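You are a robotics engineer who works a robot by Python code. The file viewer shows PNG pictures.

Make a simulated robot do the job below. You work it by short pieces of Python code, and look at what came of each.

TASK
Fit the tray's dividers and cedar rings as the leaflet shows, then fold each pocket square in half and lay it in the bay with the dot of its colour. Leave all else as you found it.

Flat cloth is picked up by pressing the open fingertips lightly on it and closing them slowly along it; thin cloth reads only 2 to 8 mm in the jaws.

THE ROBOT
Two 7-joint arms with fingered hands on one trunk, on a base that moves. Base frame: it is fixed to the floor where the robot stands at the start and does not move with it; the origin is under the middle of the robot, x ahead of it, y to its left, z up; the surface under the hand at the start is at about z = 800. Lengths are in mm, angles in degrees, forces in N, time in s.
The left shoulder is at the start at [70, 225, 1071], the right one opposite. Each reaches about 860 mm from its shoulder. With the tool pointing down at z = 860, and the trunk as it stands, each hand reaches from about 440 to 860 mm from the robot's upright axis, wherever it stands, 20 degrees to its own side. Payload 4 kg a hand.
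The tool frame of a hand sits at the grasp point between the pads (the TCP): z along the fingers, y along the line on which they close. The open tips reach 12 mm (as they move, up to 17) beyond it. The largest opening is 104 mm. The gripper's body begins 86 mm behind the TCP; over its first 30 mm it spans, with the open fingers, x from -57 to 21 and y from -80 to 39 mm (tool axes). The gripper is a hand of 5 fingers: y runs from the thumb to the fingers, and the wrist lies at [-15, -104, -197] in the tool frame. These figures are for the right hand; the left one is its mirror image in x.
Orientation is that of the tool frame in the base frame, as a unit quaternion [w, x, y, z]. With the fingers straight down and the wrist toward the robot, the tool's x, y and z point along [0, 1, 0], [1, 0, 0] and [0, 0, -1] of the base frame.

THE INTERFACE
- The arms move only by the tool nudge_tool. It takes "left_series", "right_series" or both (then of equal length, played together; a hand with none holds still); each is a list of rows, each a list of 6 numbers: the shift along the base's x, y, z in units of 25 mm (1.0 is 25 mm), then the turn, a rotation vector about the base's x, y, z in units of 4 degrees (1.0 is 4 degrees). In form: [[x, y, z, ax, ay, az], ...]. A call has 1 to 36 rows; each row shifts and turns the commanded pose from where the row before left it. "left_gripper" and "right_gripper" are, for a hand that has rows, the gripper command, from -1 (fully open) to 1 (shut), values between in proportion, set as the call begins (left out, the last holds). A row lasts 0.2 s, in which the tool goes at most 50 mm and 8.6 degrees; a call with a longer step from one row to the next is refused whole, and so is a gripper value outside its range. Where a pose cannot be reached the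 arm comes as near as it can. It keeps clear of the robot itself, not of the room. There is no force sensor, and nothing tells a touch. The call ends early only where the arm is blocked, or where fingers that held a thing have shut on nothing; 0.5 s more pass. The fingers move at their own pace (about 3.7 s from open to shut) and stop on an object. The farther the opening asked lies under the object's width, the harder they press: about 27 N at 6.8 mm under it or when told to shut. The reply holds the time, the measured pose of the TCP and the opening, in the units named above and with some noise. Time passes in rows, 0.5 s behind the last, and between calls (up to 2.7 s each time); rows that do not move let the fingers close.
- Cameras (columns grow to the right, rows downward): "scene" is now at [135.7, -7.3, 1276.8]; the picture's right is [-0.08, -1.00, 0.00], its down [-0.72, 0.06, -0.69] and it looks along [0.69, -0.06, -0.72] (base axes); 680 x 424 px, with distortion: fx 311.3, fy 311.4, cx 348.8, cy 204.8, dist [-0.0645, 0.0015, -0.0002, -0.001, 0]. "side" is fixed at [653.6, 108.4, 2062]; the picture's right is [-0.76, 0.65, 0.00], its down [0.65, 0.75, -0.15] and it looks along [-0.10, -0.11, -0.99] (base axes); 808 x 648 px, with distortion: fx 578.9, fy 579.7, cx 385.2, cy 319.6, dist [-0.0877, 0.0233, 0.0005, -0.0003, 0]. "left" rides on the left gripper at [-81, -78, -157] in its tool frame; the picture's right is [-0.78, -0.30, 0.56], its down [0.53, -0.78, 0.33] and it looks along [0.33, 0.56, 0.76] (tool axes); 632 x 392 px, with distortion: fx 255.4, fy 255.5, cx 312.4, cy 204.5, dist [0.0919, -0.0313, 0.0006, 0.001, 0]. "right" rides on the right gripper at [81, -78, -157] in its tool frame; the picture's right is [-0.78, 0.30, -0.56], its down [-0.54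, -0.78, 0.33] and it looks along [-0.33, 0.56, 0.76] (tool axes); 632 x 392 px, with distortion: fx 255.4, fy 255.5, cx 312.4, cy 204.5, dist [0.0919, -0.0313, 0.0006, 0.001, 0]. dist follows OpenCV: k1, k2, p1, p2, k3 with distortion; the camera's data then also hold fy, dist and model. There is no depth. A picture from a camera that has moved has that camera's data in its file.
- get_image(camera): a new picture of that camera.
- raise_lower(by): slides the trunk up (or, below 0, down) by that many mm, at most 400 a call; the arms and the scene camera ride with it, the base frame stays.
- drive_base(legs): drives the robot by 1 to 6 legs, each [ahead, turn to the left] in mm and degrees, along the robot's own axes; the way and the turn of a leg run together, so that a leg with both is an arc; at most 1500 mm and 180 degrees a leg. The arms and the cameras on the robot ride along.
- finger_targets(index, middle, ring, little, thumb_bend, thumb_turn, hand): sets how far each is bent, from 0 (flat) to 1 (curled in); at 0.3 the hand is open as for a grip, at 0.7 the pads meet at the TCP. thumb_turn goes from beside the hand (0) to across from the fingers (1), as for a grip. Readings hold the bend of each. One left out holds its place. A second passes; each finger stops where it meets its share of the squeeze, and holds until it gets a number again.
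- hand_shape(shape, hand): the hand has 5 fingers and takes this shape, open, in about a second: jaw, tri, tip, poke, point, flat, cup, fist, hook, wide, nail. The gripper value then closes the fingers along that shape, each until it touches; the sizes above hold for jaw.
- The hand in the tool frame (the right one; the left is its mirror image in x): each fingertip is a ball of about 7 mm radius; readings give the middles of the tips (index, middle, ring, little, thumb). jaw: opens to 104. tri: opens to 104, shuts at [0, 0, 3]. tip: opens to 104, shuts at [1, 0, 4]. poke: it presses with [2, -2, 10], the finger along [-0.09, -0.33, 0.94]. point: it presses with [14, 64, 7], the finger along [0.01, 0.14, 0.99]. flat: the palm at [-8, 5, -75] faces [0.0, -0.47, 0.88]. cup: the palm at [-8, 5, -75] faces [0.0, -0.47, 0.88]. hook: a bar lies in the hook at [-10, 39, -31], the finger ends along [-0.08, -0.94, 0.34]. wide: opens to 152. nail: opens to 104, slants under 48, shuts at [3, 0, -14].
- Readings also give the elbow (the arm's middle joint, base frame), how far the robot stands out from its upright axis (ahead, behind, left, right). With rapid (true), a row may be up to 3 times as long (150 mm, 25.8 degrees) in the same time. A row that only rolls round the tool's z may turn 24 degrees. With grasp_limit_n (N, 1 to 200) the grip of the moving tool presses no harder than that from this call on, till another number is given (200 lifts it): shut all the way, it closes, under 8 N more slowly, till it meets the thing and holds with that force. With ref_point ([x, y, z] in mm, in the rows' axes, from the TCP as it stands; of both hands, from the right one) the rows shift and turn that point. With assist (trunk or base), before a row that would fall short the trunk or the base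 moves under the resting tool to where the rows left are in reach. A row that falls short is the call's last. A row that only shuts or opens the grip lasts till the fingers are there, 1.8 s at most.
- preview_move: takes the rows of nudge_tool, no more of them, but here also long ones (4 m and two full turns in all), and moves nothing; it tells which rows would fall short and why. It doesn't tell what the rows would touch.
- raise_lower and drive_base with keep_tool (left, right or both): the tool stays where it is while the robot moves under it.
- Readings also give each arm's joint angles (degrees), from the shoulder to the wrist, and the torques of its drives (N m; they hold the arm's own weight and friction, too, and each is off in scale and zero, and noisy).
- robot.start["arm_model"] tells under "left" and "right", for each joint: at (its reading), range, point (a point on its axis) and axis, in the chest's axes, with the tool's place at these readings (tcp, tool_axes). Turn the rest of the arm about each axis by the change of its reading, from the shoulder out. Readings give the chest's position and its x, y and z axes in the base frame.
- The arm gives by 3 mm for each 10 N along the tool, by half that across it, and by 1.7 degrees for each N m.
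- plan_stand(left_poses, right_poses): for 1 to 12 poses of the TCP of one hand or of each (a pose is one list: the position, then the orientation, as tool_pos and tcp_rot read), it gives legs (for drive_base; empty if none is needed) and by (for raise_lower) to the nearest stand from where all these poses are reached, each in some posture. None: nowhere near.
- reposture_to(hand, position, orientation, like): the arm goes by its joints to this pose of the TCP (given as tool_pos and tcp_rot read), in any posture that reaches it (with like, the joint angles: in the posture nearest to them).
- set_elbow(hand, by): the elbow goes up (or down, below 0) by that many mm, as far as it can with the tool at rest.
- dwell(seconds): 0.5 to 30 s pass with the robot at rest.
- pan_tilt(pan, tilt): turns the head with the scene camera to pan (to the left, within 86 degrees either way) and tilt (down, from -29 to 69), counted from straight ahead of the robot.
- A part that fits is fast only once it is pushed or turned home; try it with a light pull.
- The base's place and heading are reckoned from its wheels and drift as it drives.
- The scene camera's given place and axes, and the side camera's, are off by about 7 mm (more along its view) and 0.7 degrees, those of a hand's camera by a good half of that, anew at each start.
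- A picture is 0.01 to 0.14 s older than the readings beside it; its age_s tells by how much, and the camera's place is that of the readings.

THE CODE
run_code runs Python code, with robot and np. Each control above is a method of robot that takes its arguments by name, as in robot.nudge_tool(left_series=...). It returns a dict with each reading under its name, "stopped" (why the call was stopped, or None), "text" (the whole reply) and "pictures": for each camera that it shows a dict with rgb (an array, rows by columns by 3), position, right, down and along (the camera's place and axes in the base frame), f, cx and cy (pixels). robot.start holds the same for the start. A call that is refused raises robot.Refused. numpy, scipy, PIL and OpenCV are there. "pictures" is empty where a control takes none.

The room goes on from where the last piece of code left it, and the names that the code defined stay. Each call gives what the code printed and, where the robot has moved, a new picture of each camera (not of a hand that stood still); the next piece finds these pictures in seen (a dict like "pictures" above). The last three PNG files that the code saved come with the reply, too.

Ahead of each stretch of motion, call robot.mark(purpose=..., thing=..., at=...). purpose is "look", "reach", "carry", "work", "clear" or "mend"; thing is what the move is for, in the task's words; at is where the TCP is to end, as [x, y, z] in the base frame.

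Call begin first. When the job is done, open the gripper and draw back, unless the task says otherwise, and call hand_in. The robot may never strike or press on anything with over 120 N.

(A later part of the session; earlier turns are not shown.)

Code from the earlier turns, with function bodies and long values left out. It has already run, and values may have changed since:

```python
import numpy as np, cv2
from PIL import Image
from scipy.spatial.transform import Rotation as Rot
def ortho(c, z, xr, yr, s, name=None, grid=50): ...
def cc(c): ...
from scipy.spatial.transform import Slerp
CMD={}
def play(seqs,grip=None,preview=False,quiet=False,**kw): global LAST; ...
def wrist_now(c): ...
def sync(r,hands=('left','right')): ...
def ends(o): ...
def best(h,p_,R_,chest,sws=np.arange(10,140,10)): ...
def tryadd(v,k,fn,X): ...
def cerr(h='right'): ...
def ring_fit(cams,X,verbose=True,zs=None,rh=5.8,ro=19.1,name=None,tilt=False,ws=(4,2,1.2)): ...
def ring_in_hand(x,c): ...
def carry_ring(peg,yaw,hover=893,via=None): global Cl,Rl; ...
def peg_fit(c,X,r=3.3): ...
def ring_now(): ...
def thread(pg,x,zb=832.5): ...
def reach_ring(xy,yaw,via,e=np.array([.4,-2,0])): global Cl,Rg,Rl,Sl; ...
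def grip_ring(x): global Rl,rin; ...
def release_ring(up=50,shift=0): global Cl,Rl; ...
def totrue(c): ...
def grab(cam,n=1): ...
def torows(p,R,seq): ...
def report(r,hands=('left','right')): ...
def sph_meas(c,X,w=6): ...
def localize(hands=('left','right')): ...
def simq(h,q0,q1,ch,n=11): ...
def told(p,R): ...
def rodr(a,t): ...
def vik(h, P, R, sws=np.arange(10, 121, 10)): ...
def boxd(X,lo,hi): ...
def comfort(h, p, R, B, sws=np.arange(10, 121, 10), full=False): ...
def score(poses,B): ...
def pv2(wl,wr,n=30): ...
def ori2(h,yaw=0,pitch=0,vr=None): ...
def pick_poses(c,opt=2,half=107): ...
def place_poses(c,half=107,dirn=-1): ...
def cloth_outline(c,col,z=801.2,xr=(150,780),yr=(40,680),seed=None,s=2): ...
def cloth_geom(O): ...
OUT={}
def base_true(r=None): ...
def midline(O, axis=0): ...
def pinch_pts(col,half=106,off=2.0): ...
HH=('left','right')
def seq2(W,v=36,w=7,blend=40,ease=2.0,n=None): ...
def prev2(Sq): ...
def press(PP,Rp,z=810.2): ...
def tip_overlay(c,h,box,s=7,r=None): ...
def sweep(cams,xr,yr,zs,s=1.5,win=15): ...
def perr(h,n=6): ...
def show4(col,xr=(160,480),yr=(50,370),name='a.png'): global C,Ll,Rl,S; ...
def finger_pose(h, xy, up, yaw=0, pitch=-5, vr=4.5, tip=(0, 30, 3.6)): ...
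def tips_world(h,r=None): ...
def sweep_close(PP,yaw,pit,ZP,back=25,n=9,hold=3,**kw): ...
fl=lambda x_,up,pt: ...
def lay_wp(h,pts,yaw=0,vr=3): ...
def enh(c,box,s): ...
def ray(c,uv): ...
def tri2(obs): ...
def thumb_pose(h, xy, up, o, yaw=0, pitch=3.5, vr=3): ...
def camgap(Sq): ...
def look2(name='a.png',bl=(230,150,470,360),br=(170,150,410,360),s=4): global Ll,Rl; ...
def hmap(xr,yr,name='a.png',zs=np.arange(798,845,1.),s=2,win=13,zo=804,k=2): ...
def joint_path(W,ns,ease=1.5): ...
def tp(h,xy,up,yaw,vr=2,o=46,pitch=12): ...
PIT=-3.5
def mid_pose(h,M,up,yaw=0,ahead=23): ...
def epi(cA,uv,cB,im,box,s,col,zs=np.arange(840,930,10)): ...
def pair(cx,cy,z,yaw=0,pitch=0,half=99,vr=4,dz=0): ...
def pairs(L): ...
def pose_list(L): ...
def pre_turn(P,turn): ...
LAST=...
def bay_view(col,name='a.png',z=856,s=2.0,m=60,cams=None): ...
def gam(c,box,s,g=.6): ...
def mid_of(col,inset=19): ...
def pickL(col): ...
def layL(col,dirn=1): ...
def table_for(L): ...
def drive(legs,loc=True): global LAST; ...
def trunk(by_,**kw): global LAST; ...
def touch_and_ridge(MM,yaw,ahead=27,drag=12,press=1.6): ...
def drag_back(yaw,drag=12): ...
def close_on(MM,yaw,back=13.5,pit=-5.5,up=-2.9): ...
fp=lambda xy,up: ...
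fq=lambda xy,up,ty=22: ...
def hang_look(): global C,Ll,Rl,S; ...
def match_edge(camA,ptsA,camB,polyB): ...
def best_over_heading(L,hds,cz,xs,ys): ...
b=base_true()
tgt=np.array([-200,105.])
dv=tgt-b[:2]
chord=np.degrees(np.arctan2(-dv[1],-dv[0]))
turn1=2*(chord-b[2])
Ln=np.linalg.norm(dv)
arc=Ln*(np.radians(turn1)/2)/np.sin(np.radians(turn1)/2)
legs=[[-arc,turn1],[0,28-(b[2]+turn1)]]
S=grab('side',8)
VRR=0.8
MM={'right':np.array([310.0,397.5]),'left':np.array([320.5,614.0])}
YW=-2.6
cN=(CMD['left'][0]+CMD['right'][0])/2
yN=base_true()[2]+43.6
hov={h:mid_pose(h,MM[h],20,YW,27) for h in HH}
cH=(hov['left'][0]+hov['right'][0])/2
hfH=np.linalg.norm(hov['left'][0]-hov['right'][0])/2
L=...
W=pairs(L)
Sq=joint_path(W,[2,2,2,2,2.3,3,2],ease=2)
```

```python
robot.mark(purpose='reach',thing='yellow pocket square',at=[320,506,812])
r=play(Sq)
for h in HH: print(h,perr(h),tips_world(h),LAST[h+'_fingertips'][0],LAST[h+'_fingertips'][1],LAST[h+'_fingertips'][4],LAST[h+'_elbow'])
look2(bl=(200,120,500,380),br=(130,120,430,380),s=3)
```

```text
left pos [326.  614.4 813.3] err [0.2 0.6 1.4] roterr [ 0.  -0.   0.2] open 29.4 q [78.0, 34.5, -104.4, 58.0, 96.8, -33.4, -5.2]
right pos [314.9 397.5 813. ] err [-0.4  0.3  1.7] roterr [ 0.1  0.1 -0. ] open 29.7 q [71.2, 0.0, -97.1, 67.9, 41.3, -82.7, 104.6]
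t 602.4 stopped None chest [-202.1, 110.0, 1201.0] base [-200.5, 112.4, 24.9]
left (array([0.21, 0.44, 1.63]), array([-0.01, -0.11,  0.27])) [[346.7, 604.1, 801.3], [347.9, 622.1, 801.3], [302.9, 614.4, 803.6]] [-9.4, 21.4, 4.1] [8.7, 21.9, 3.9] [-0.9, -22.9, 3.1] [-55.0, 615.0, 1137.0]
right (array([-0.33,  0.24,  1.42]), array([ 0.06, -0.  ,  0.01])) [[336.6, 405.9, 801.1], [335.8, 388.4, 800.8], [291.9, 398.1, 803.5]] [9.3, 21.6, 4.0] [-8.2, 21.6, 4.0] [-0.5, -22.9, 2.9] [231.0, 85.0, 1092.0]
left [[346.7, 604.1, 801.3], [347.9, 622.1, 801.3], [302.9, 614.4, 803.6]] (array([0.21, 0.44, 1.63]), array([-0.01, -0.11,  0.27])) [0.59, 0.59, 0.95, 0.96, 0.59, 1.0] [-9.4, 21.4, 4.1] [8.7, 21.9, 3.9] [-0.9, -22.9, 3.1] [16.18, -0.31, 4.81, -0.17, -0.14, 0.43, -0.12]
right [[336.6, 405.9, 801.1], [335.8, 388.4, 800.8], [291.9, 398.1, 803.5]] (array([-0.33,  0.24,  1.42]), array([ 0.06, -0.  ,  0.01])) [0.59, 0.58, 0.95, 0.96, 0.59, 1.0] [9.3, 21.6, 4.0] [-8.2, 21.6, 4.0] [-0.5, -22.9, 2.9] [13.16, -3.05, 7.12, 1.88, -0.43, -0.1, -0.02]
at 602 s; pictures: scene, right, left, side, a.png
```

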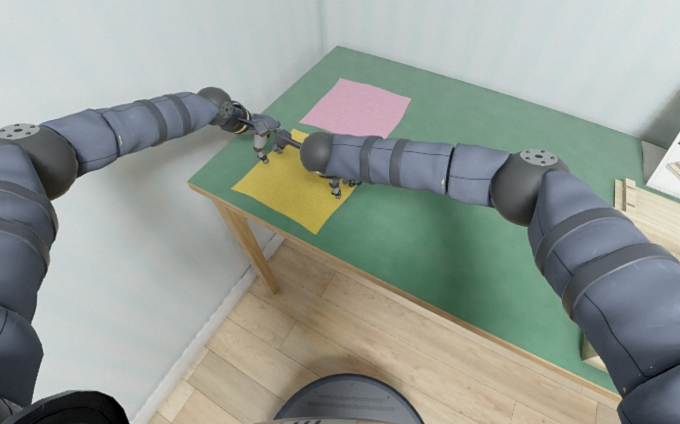

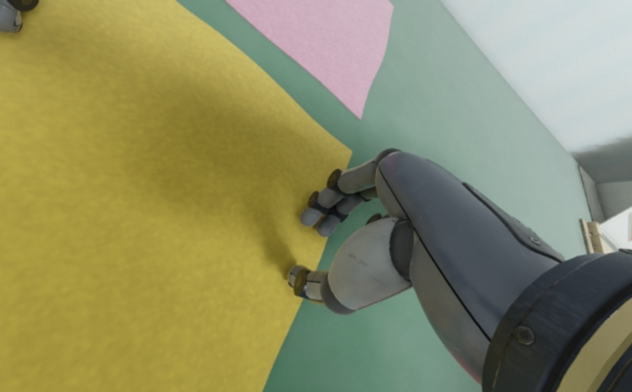

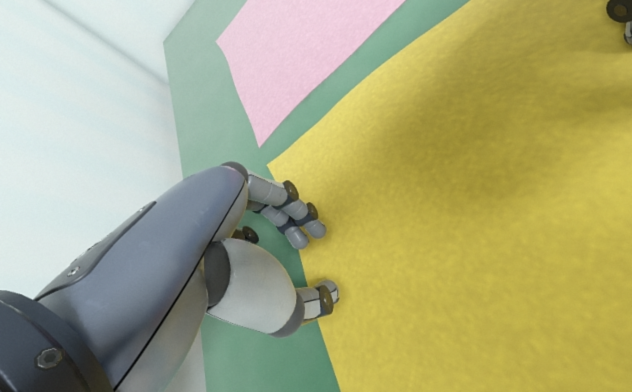

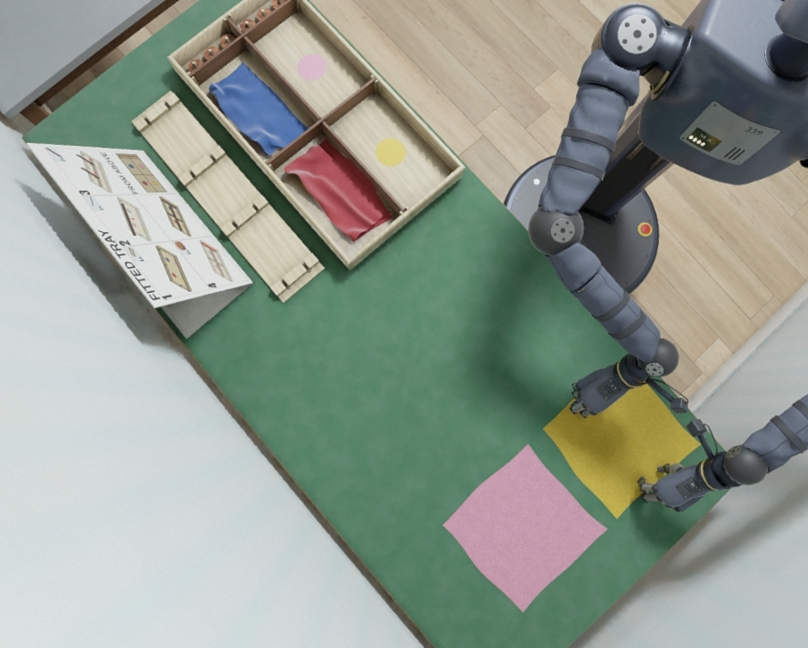

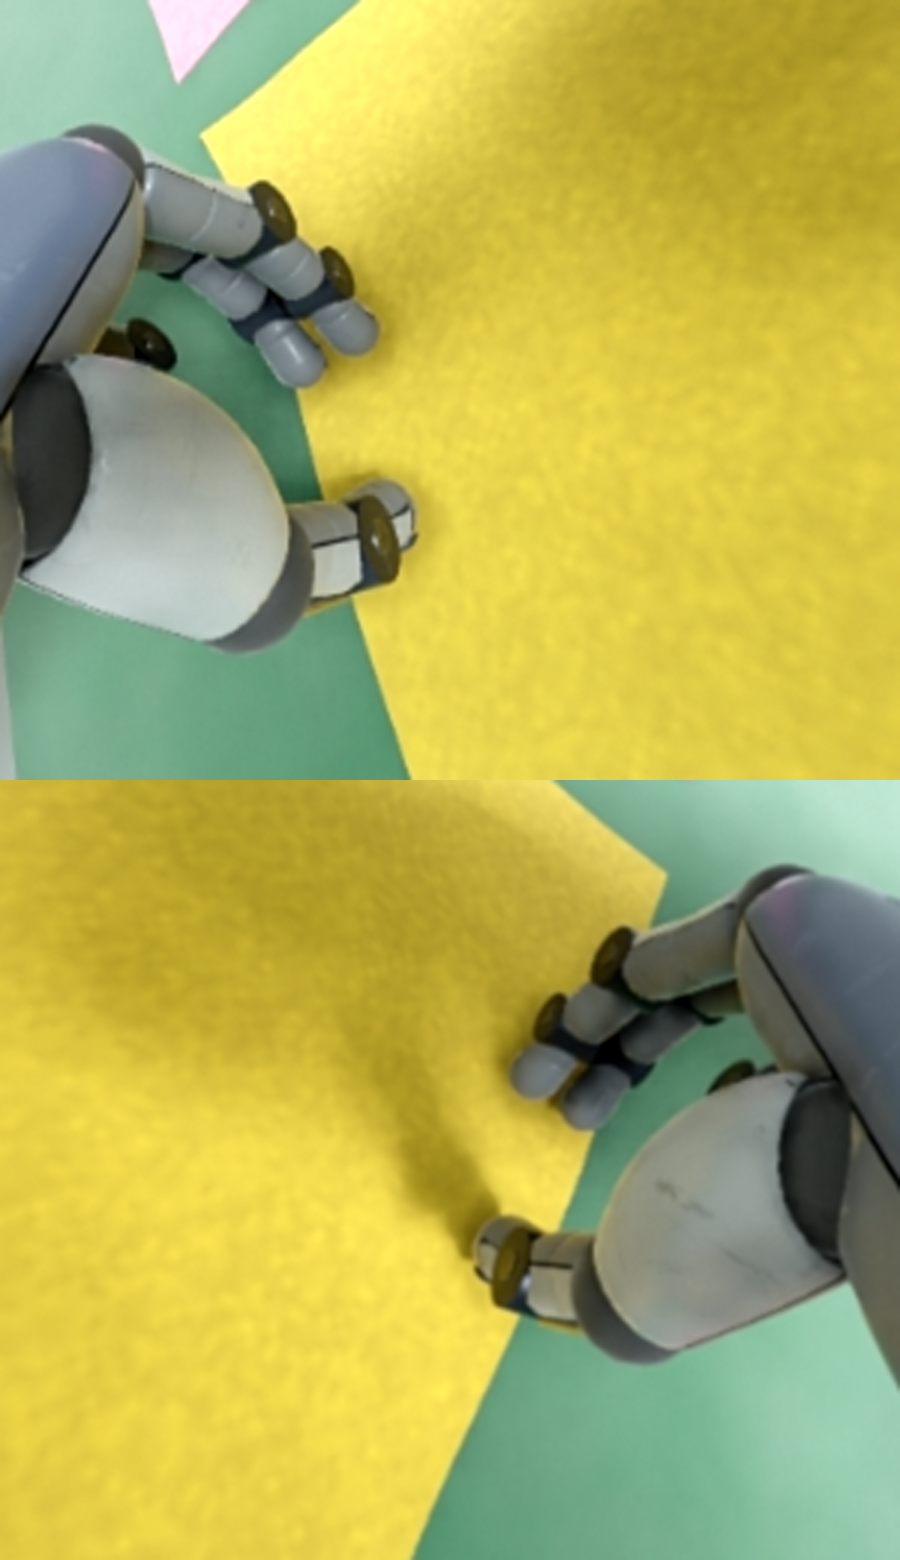

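```python
robot.mark(purpose='work',thing='yellow pocket square',at=[306,506,812])
r=drag_back(YW,14)
look2(bl=(200,120,500,380),br=(130,120,430,380),s=3,name='b.png')
S=grab('side',4); C=grab('scene',4)
ims=[ortho(cc(c),801.2,(150,480),(345,675),2.0) for c in (S,C)]
for im in ims:
    for q in OUT['yellow'][::12]: cv2.circle(im,(int((675-q[1])*2),int((480-q[0])*2)),1,(255,255,255),-1)
Image.fromarray(np.hstack(ims)).save('c.png')
Z,Q=hmap((250,370),(370,640),name='a.png',s=2,win=15,k=1.6)
```

```text
left pos [313.  614.4 813.2] err [ 1.2 -0.1  1.3] roterr [ 0.  -0.   0.2] open 29.2 q [78.5, 37.1, -105.4, 62.2, 94.6, -32.5, -2.5]
right pos [301.2 397.9 812.9] err [-0.1  0.1  1.6] roterr [ 0.2 -0.  -0. ] open 29.4 q [70.8, -0.3, -97.1, 70.0, 40.8, -84.4, 106.3]
t 603.9 stopped None chest [-201.8, 109.7, 1200.9] base [-200.5, 112.4, 24.9]
left [[332.1, 605.2, 801.5], [336.4, 621.7, 801.0], [289.9, 614.4, 803.5]] (array([ 1.1 , -0.05,  1.61]), array([ 0.01, -0.15,  0.19])) [0.6, 0.58, 0.95, 0.96, 0.59, 1.0] [-8.3, 19.8, 3.9] [8.4, 23.4, 4.0] [-0.9, -22.9, 3.1] [15.52, 0.3, 4.19, -0.18, -0.21, -0.1, -0.16]
right [[324.4, 405.7, 800.6], [321.8, 388.0, 800.9], [278.2, 398.5, 803.4]] (array([ 0.06, -0.02,  1.12]), array([ 0.08, -0.02, -0.03])) [0.58, 0.6, 0.95, 0.96, 0.59, 1.0] [8.8, 23.1, 4.3] [-9.0, 21.3, 3.9] [-0.5, -22.9, 2.9] [12.57, -3.95, 7.24, 2.13, -0.21, -0.05, 0.04]
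at 604 s; pictures: scene, right, left, side, b.png, c.png, a.png
```

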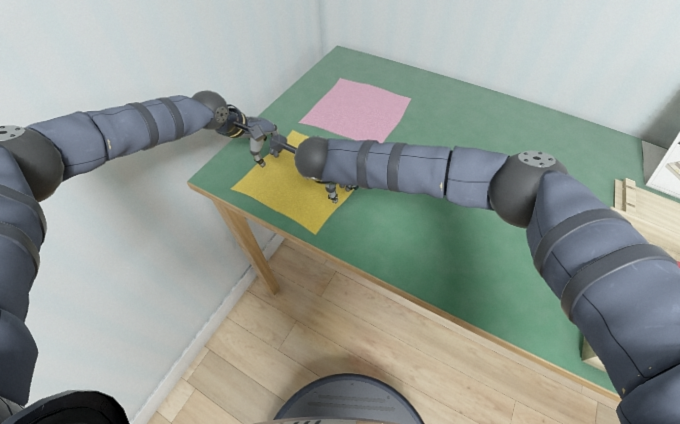

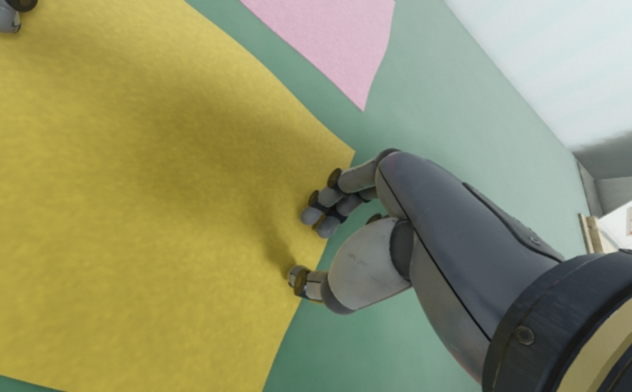

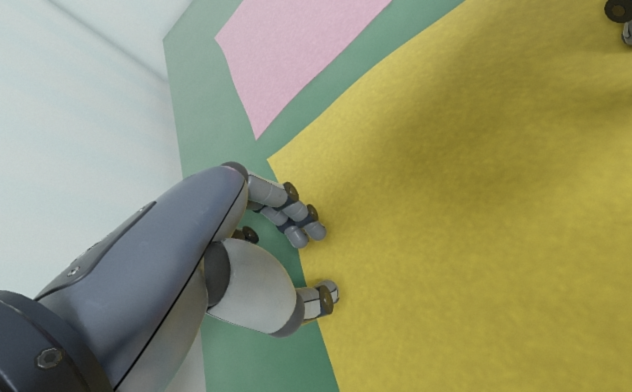

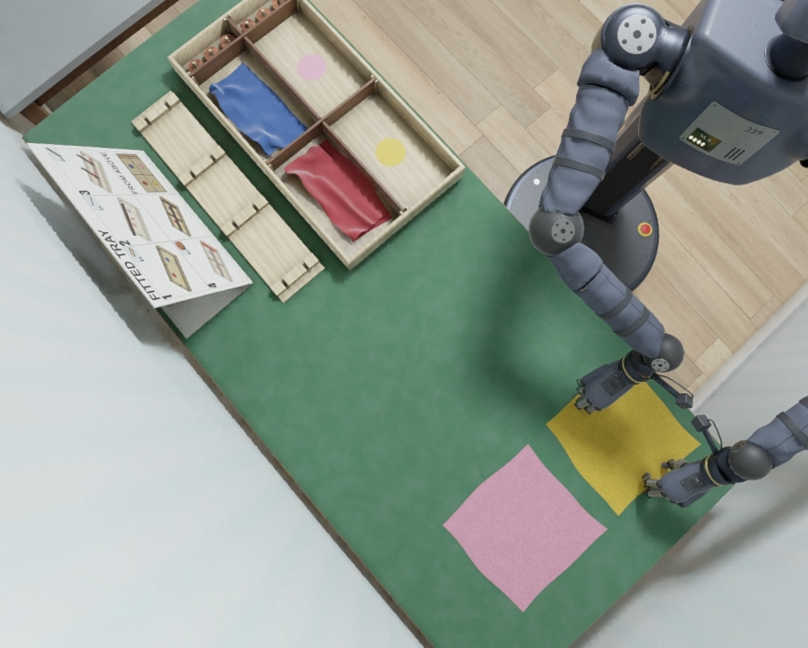

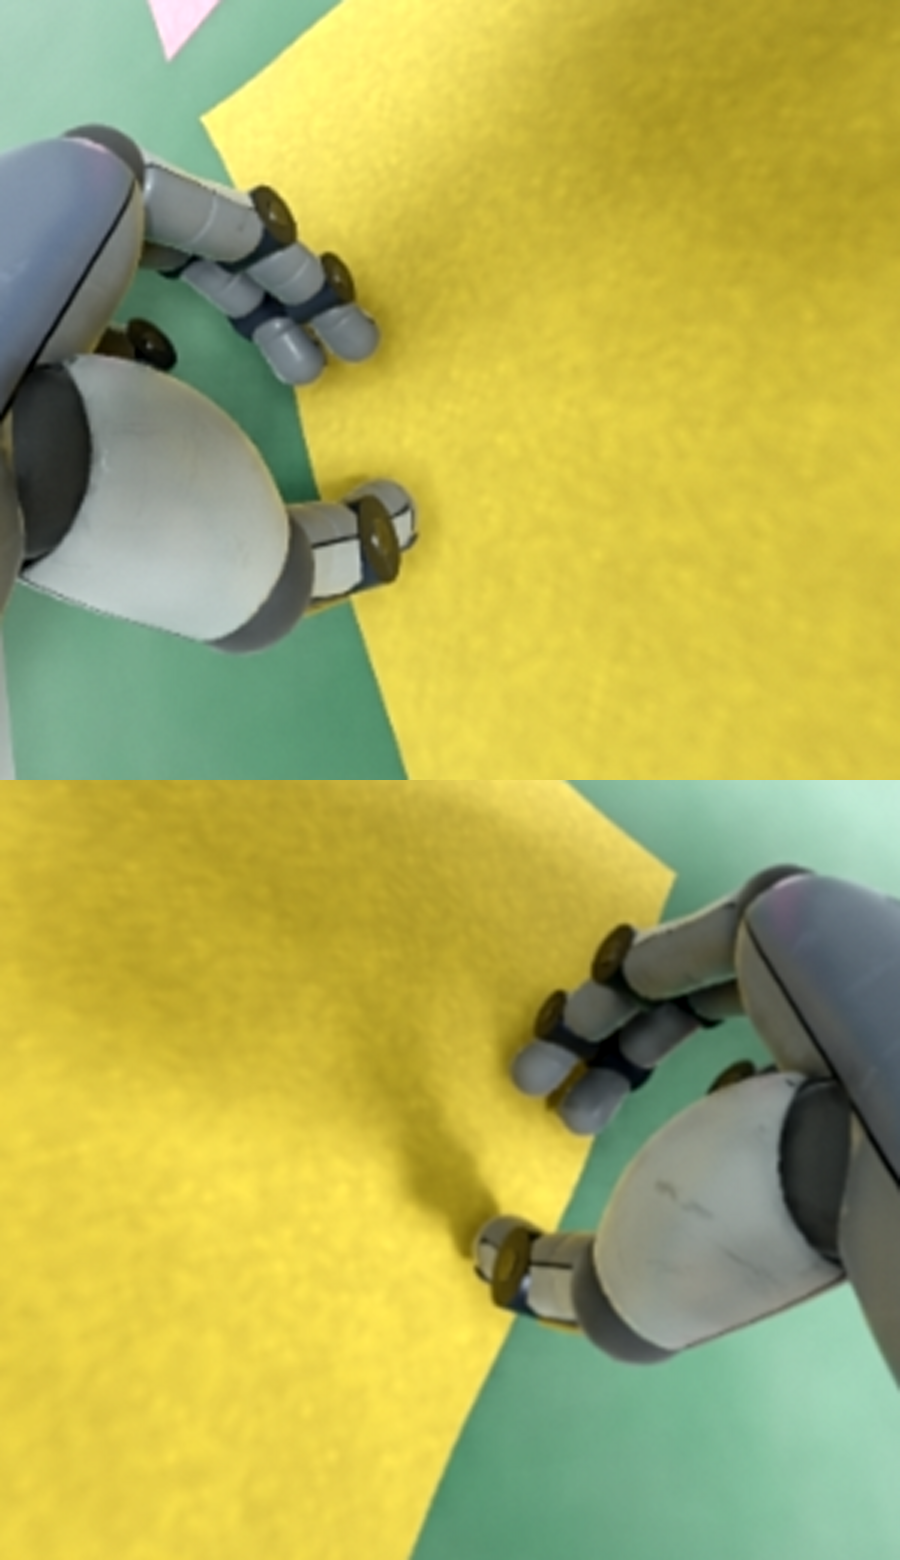

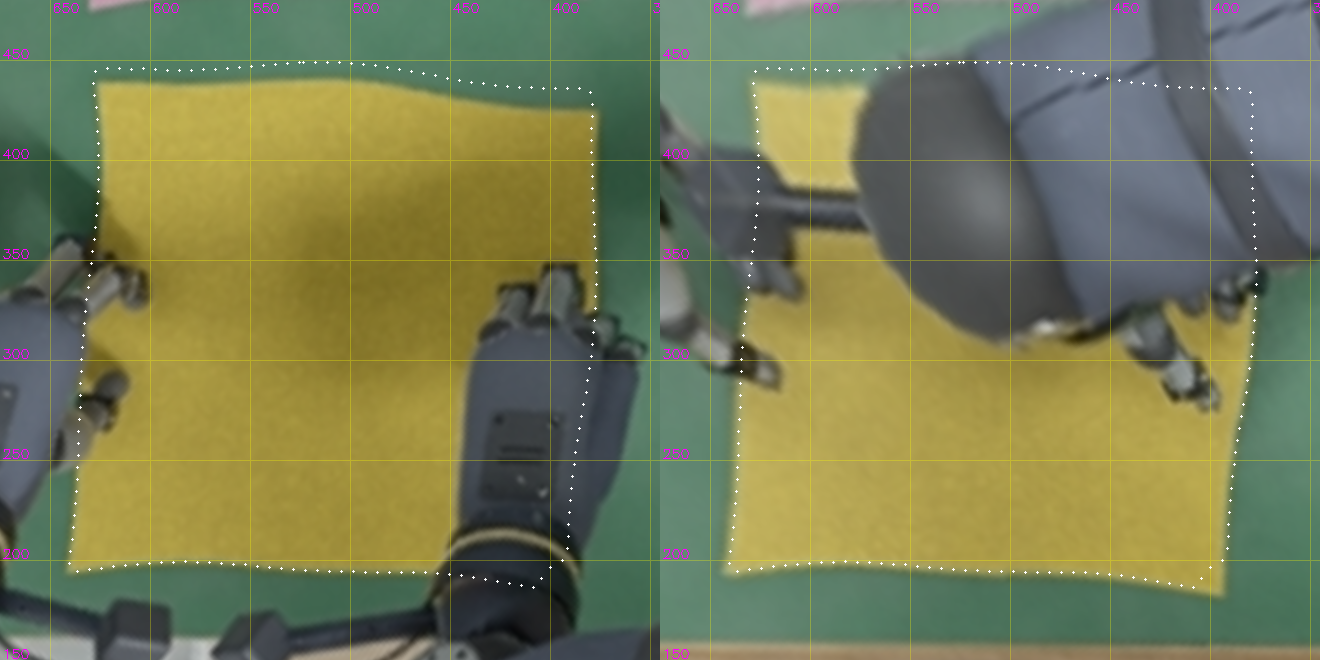

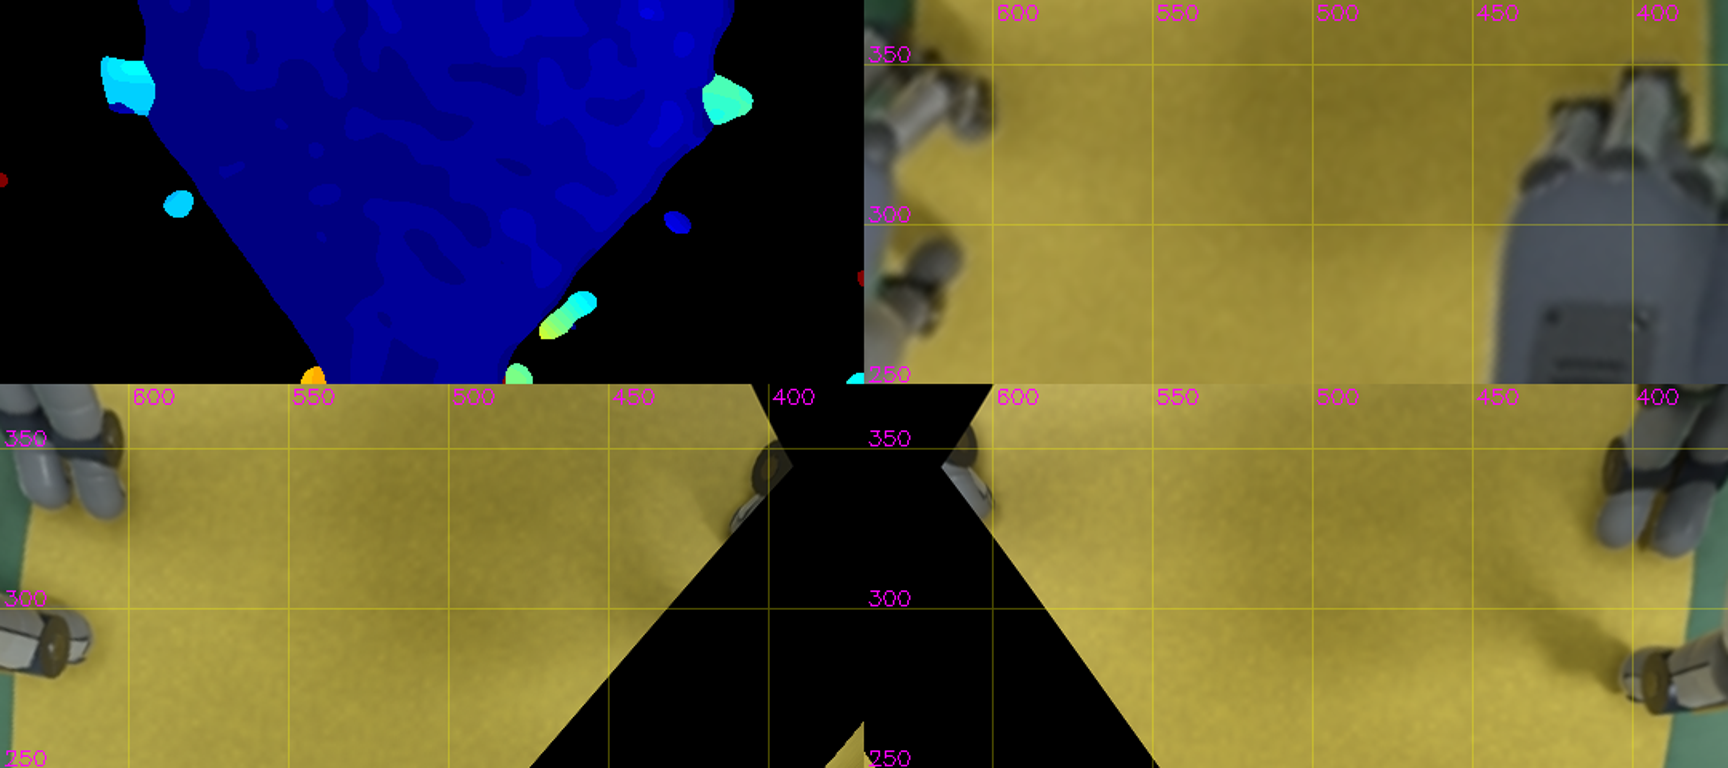

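```python
robot.mark(purpose='work',thing='yellow pocket square',at=[297,506,812])
r=drag_back(YW,9)
def ridge_look(col,xr,yr,xr2,yr2):
    global S,C
    look2(bl=(200,120,500,380),br=(130,120,430,380),s=3,name='b.png')
    S=grab('side',4); C=grab('scene',4)
    ims=[ortho(cc(c),801.2,xr,yr,2.0) for c in (S,C)]
    for im in ims:
        for q in OUT[col][::12]: cv2.circle(im,(int((yr[1]-q[1])*2),int((xr[1]-q[0])*2)),1,(255,255,255),-1)
    Image.fromarray(np.hstack(ims)).save('c.png')
    return hmap(xr2,yr2,name='a.png',s=2,win=15,k=1.6)
Z,Q=ridge_look('yellow',(150,480),(345,675),(240,360),(370,640))
```

```text
left pos [303.4 614.8 813.4] err [ 0.6 -0.1  1.5] roterr [ 0.1 -0.3 -0. ] open 29.4 q [78.9, 39.0, -105.9, 65.2, 92.9, -31.8, -0.8]
right pos [292.4 398.6 813. ] err [0.1 0.3 1.7] roterr [0.  0.  0.1] open 30.4 q [70.5, -0.4, -97.1, 71.3, 40.4, -85.4, 107.2]
t 605.2 stopped None chest [-201.7, 109.9, 1200.9] base [-200.5, 112.4, 24.9]
left [[324.8, 604.6, 801.8], [325.2, 622.9, 801.7], [280.3, 614.9, 803.6]] (array([ 0.53, -0.16,  1.76]), array([ 0.05, -0.31,  0.06])) [0.58, 0.58, 0.95, 0.96, 0.59, 1.0] [-9.2, 22.1, 3.8] [9.1, 21.7, 3.7] [-0.9, -22.9, 3.1] [15.56, 0.2, 4.51, -0.69, -0.18, -0.12, -0.16]
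right [[313.1, 406.9, 800.6], [315.5, 389.1, 801.2], [269.4, 399.1, 803.5]] (array([0.37, 0.24, 1.29]), array([ 0.04, -0.04,  0.08])) [0.6, 0.57, 0.95, 0.96, 0.59, 1.0] [9.2, 20.6, 4.6] [-8.5, 23.8, 3.5] [-0.5, -22.9, 2.9] [12.39, -3.07, 7.36, 2.51, 0.03, -0.11, -0.01]
at 605 s; pictures: scene, right, left, side, b.png, c.png, a.png
```

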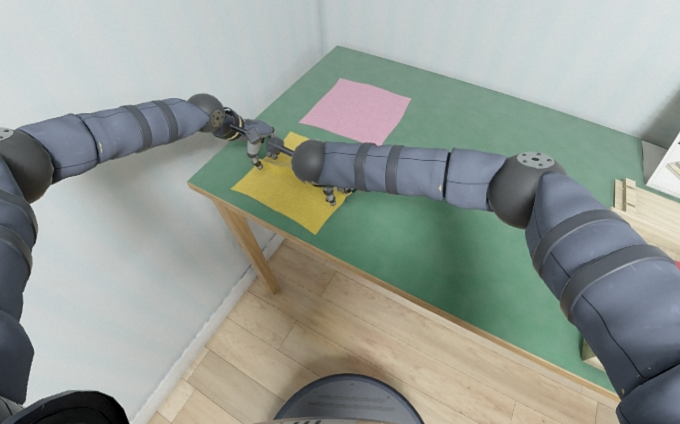

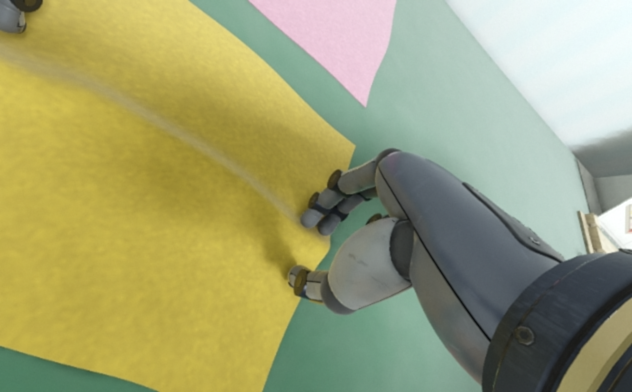

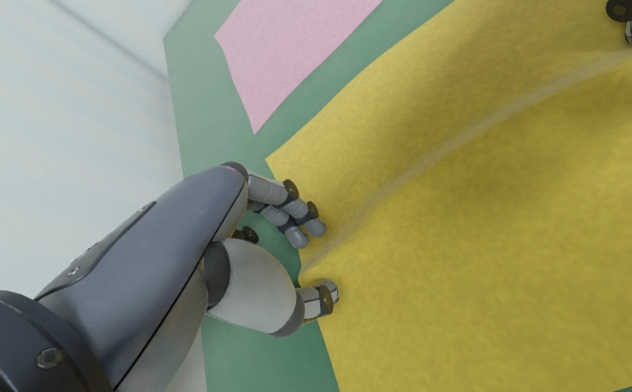

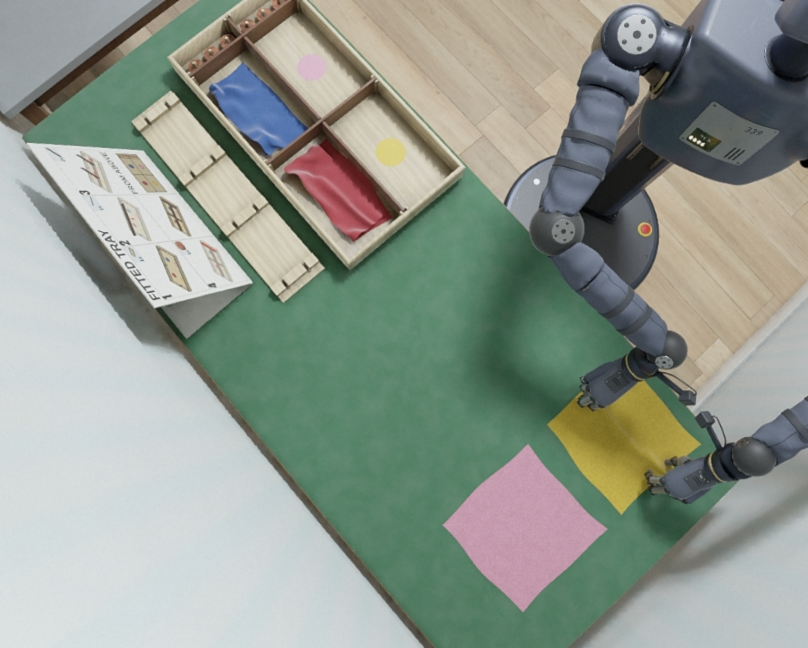

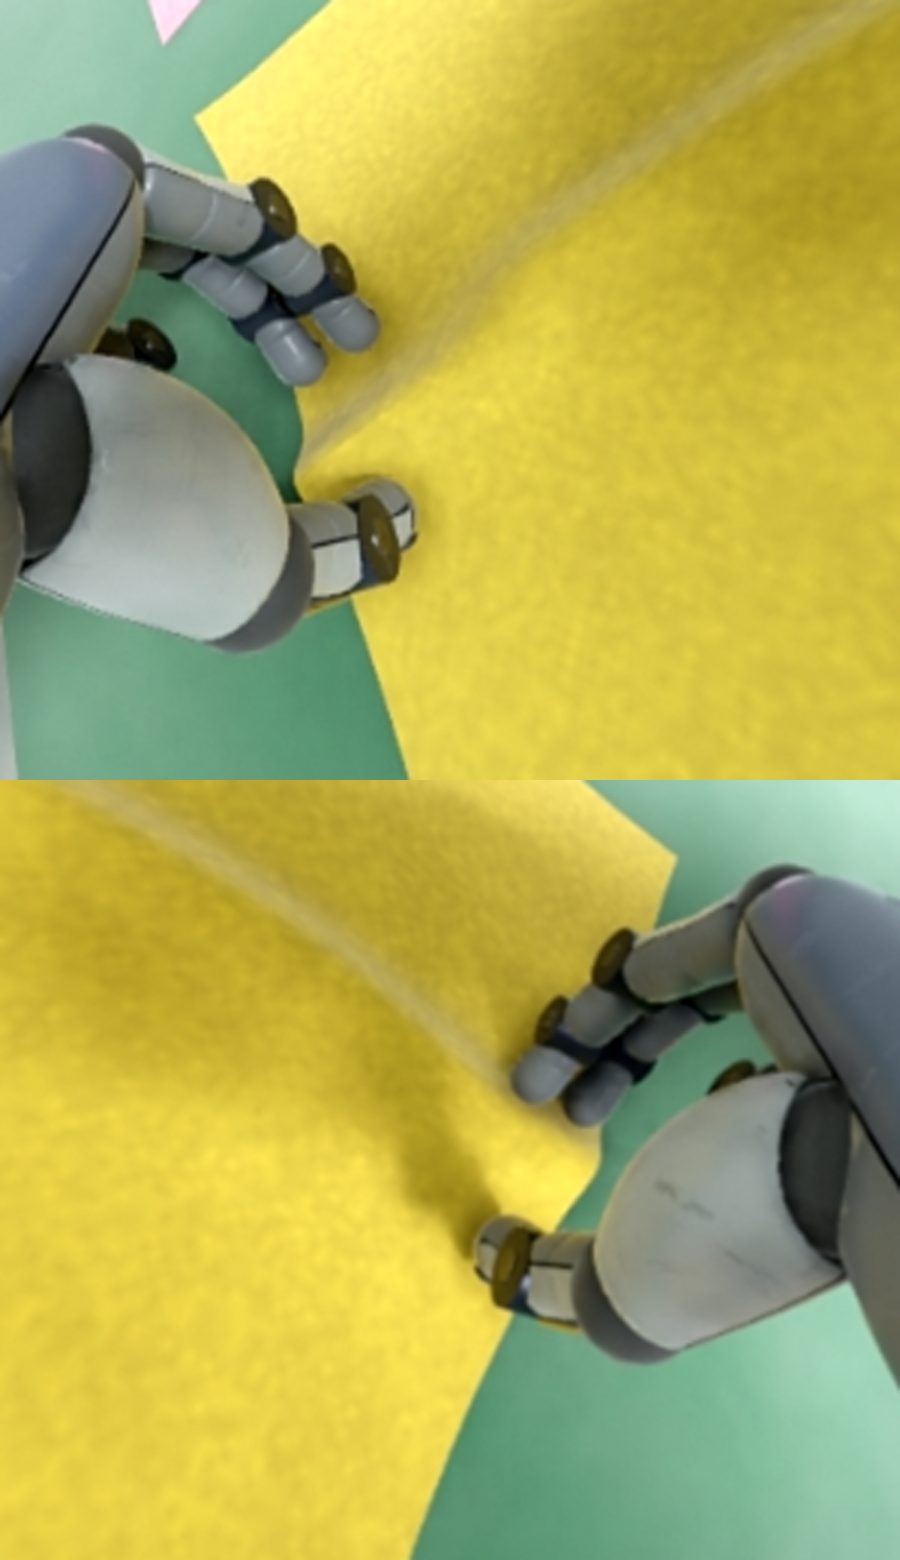

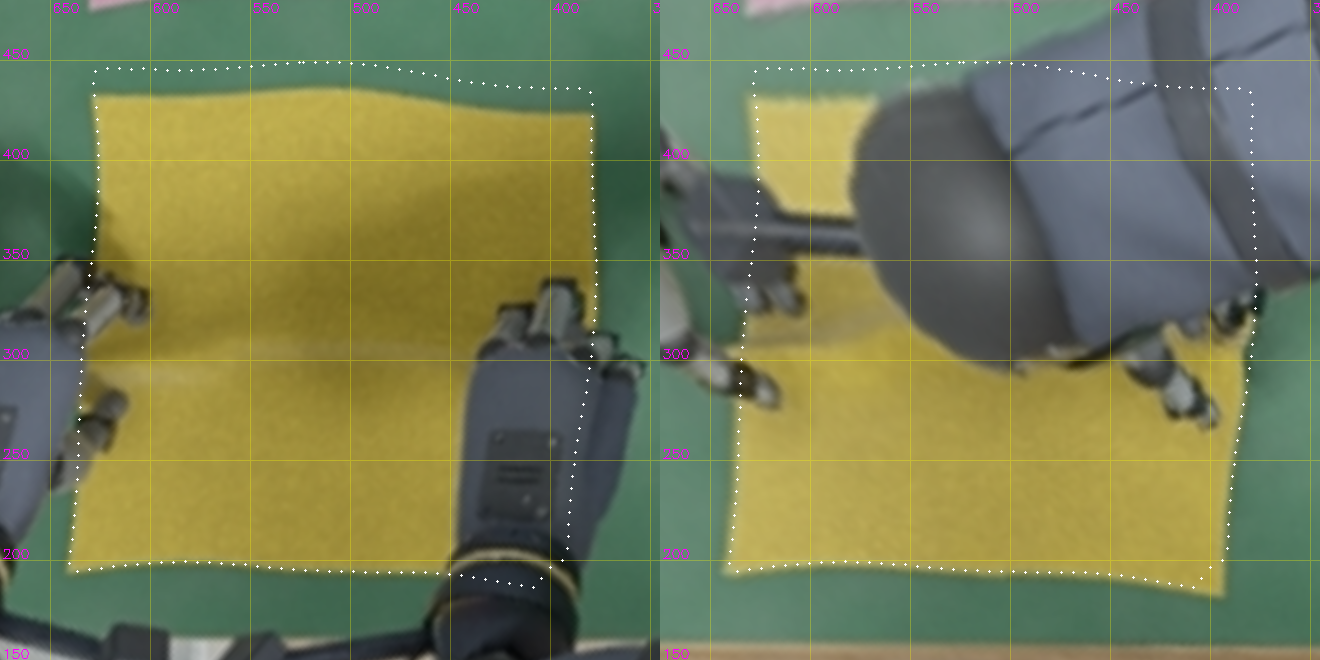

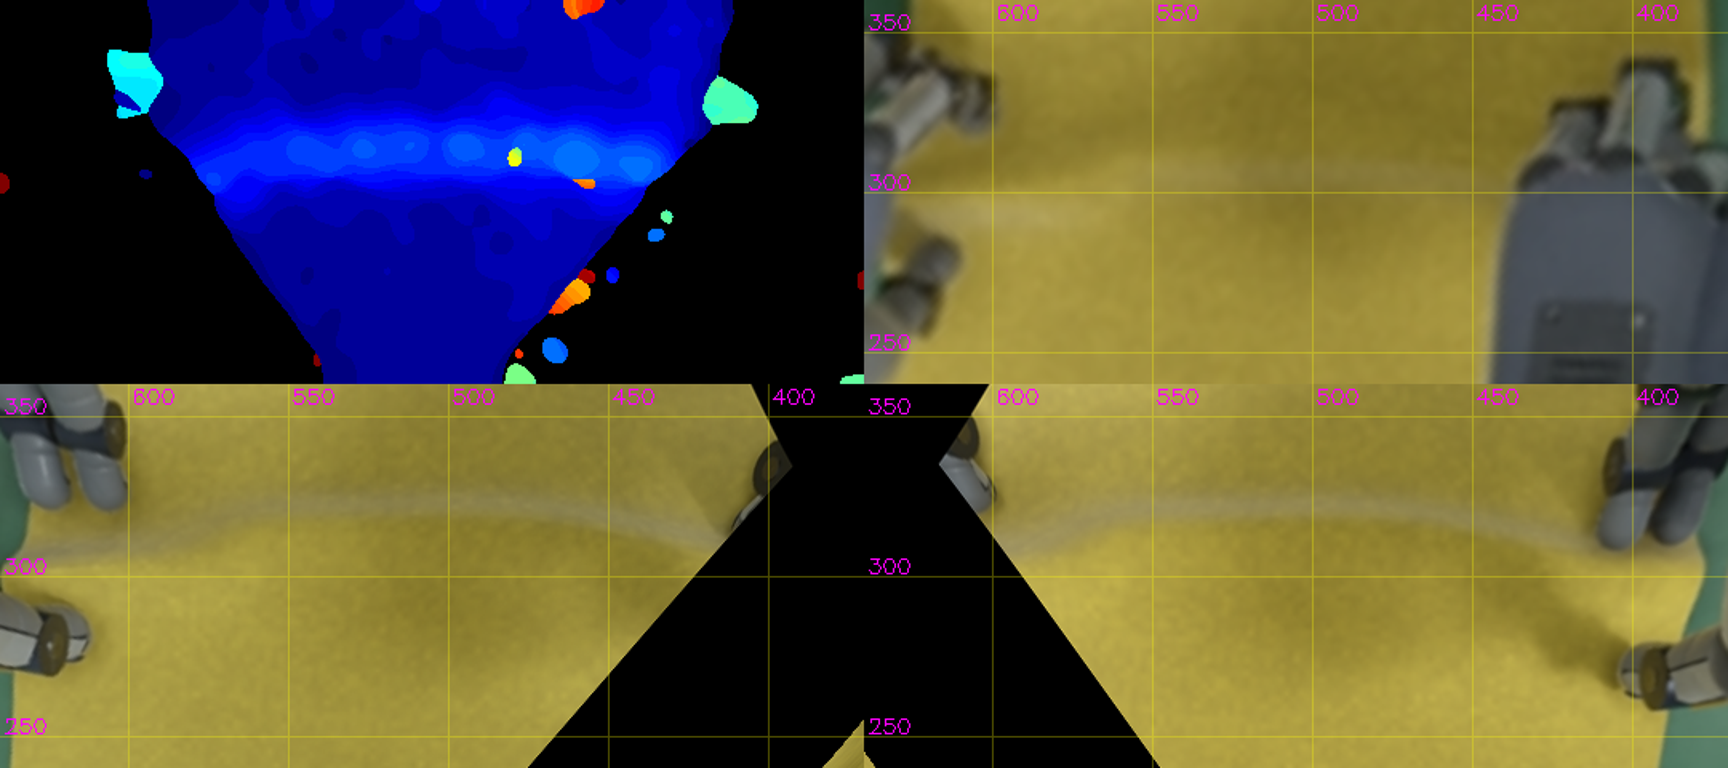

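```python
def close_at(T,yaw,pit=-3.5,up=-3.0,n=8):
    d=np.array([np.cos(np.radians(yaw)),np.sin(np.radians(yaw))]); Sq={}
    for h in T:
        pe,Re=finger_pose(h,np.array(T[h])+d*8,up,yaw,pit,VRR,tip=(0,8,4.0)); p0,R0=CMD[h]; sl=Slerp([0,1],Rot.concatenate([R0,Re]))
        print(h,p0.round(1),pe.round(1))
        Sq[h]=[(p0+(pe-p0)*min(1,(i+1)/3),sl(min(1,(i+1)/3))) for i in range(n)]
    r=play(Sq,{h:1 for h in T})
    if r['stopped']: sync(None)
    return r
robot.mark(purpose='reach',thing='yellow pocket square',at=[294,506,810])
r=close_at({'left':(298,615.0),'right':(290,398.5)},YW,-3.5,-2.6)
Z,Q=ridge_look('yellow',(150,480),(345,675),(240,360),(370,640))
```

```text
left [302.8 614.9 811.9] [298.3 615.  810.1]
right [292.3 398.2 811.3] [290.3 398.4 809.5]
left pos [297.8 616.5 811.8] err [-0.5  1.5  1.7] roterr [-0.  -0.2  0.1] open 0.0 q [78.8, 39.8, -106.1, 66.1, 92.4, -31.6, -0.4]
right pos [289.1 400.2 812. ] err [-1.2  1.7  2.5] roterr [ 0.2 -0.   0.1] open 0.0 q [70.3, -0.6, -97.1, 71.4, 40.2, -85.5, 107.6]
t 607.3 stopped None chest [-202.3, 110.1, 1200.9] base [-200.5, 112.4, 24.9]
left [[303.4, 602.5, 802.1], [307.0, 625.0, 803.4], [298.2, 615.0, 801.9]] (array([-0.6 ,  1.35,  2.02]), array([ 0.07, -0.21,  0.14])) [0.69, 0.7, 0.97, 0.98, 0.7, 1.0] [-13.7, 6.4, 2.8] [8.9, 8.9, 1.1] [-1.5, 0.6, 1.9] [14.5, -0.72, 4.9, 0.06, -0.08, 0.24, -0.17]
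right [[300.4, 405.2, 801.1], [293.1, 391.9, 801.6], [292.6, 401.0, 802.8]] (array([-0.83,  1.22,  2.2 ]), array([ 0.22, -0.04,  0.12])) [0.67, 0.71, 0.97, 0.98, 0.7, 1.0] [5.4, 11.3, 3.6] [-8.2, 4.6, 3.3] [1.0, 3.5, 1.0] [11.93, -2.71, 6.2, 1.83, 0.13, -0.67, -0.1]
at 608 s; pictures: scene, right, left, side, b.png, c.png, a.png
```

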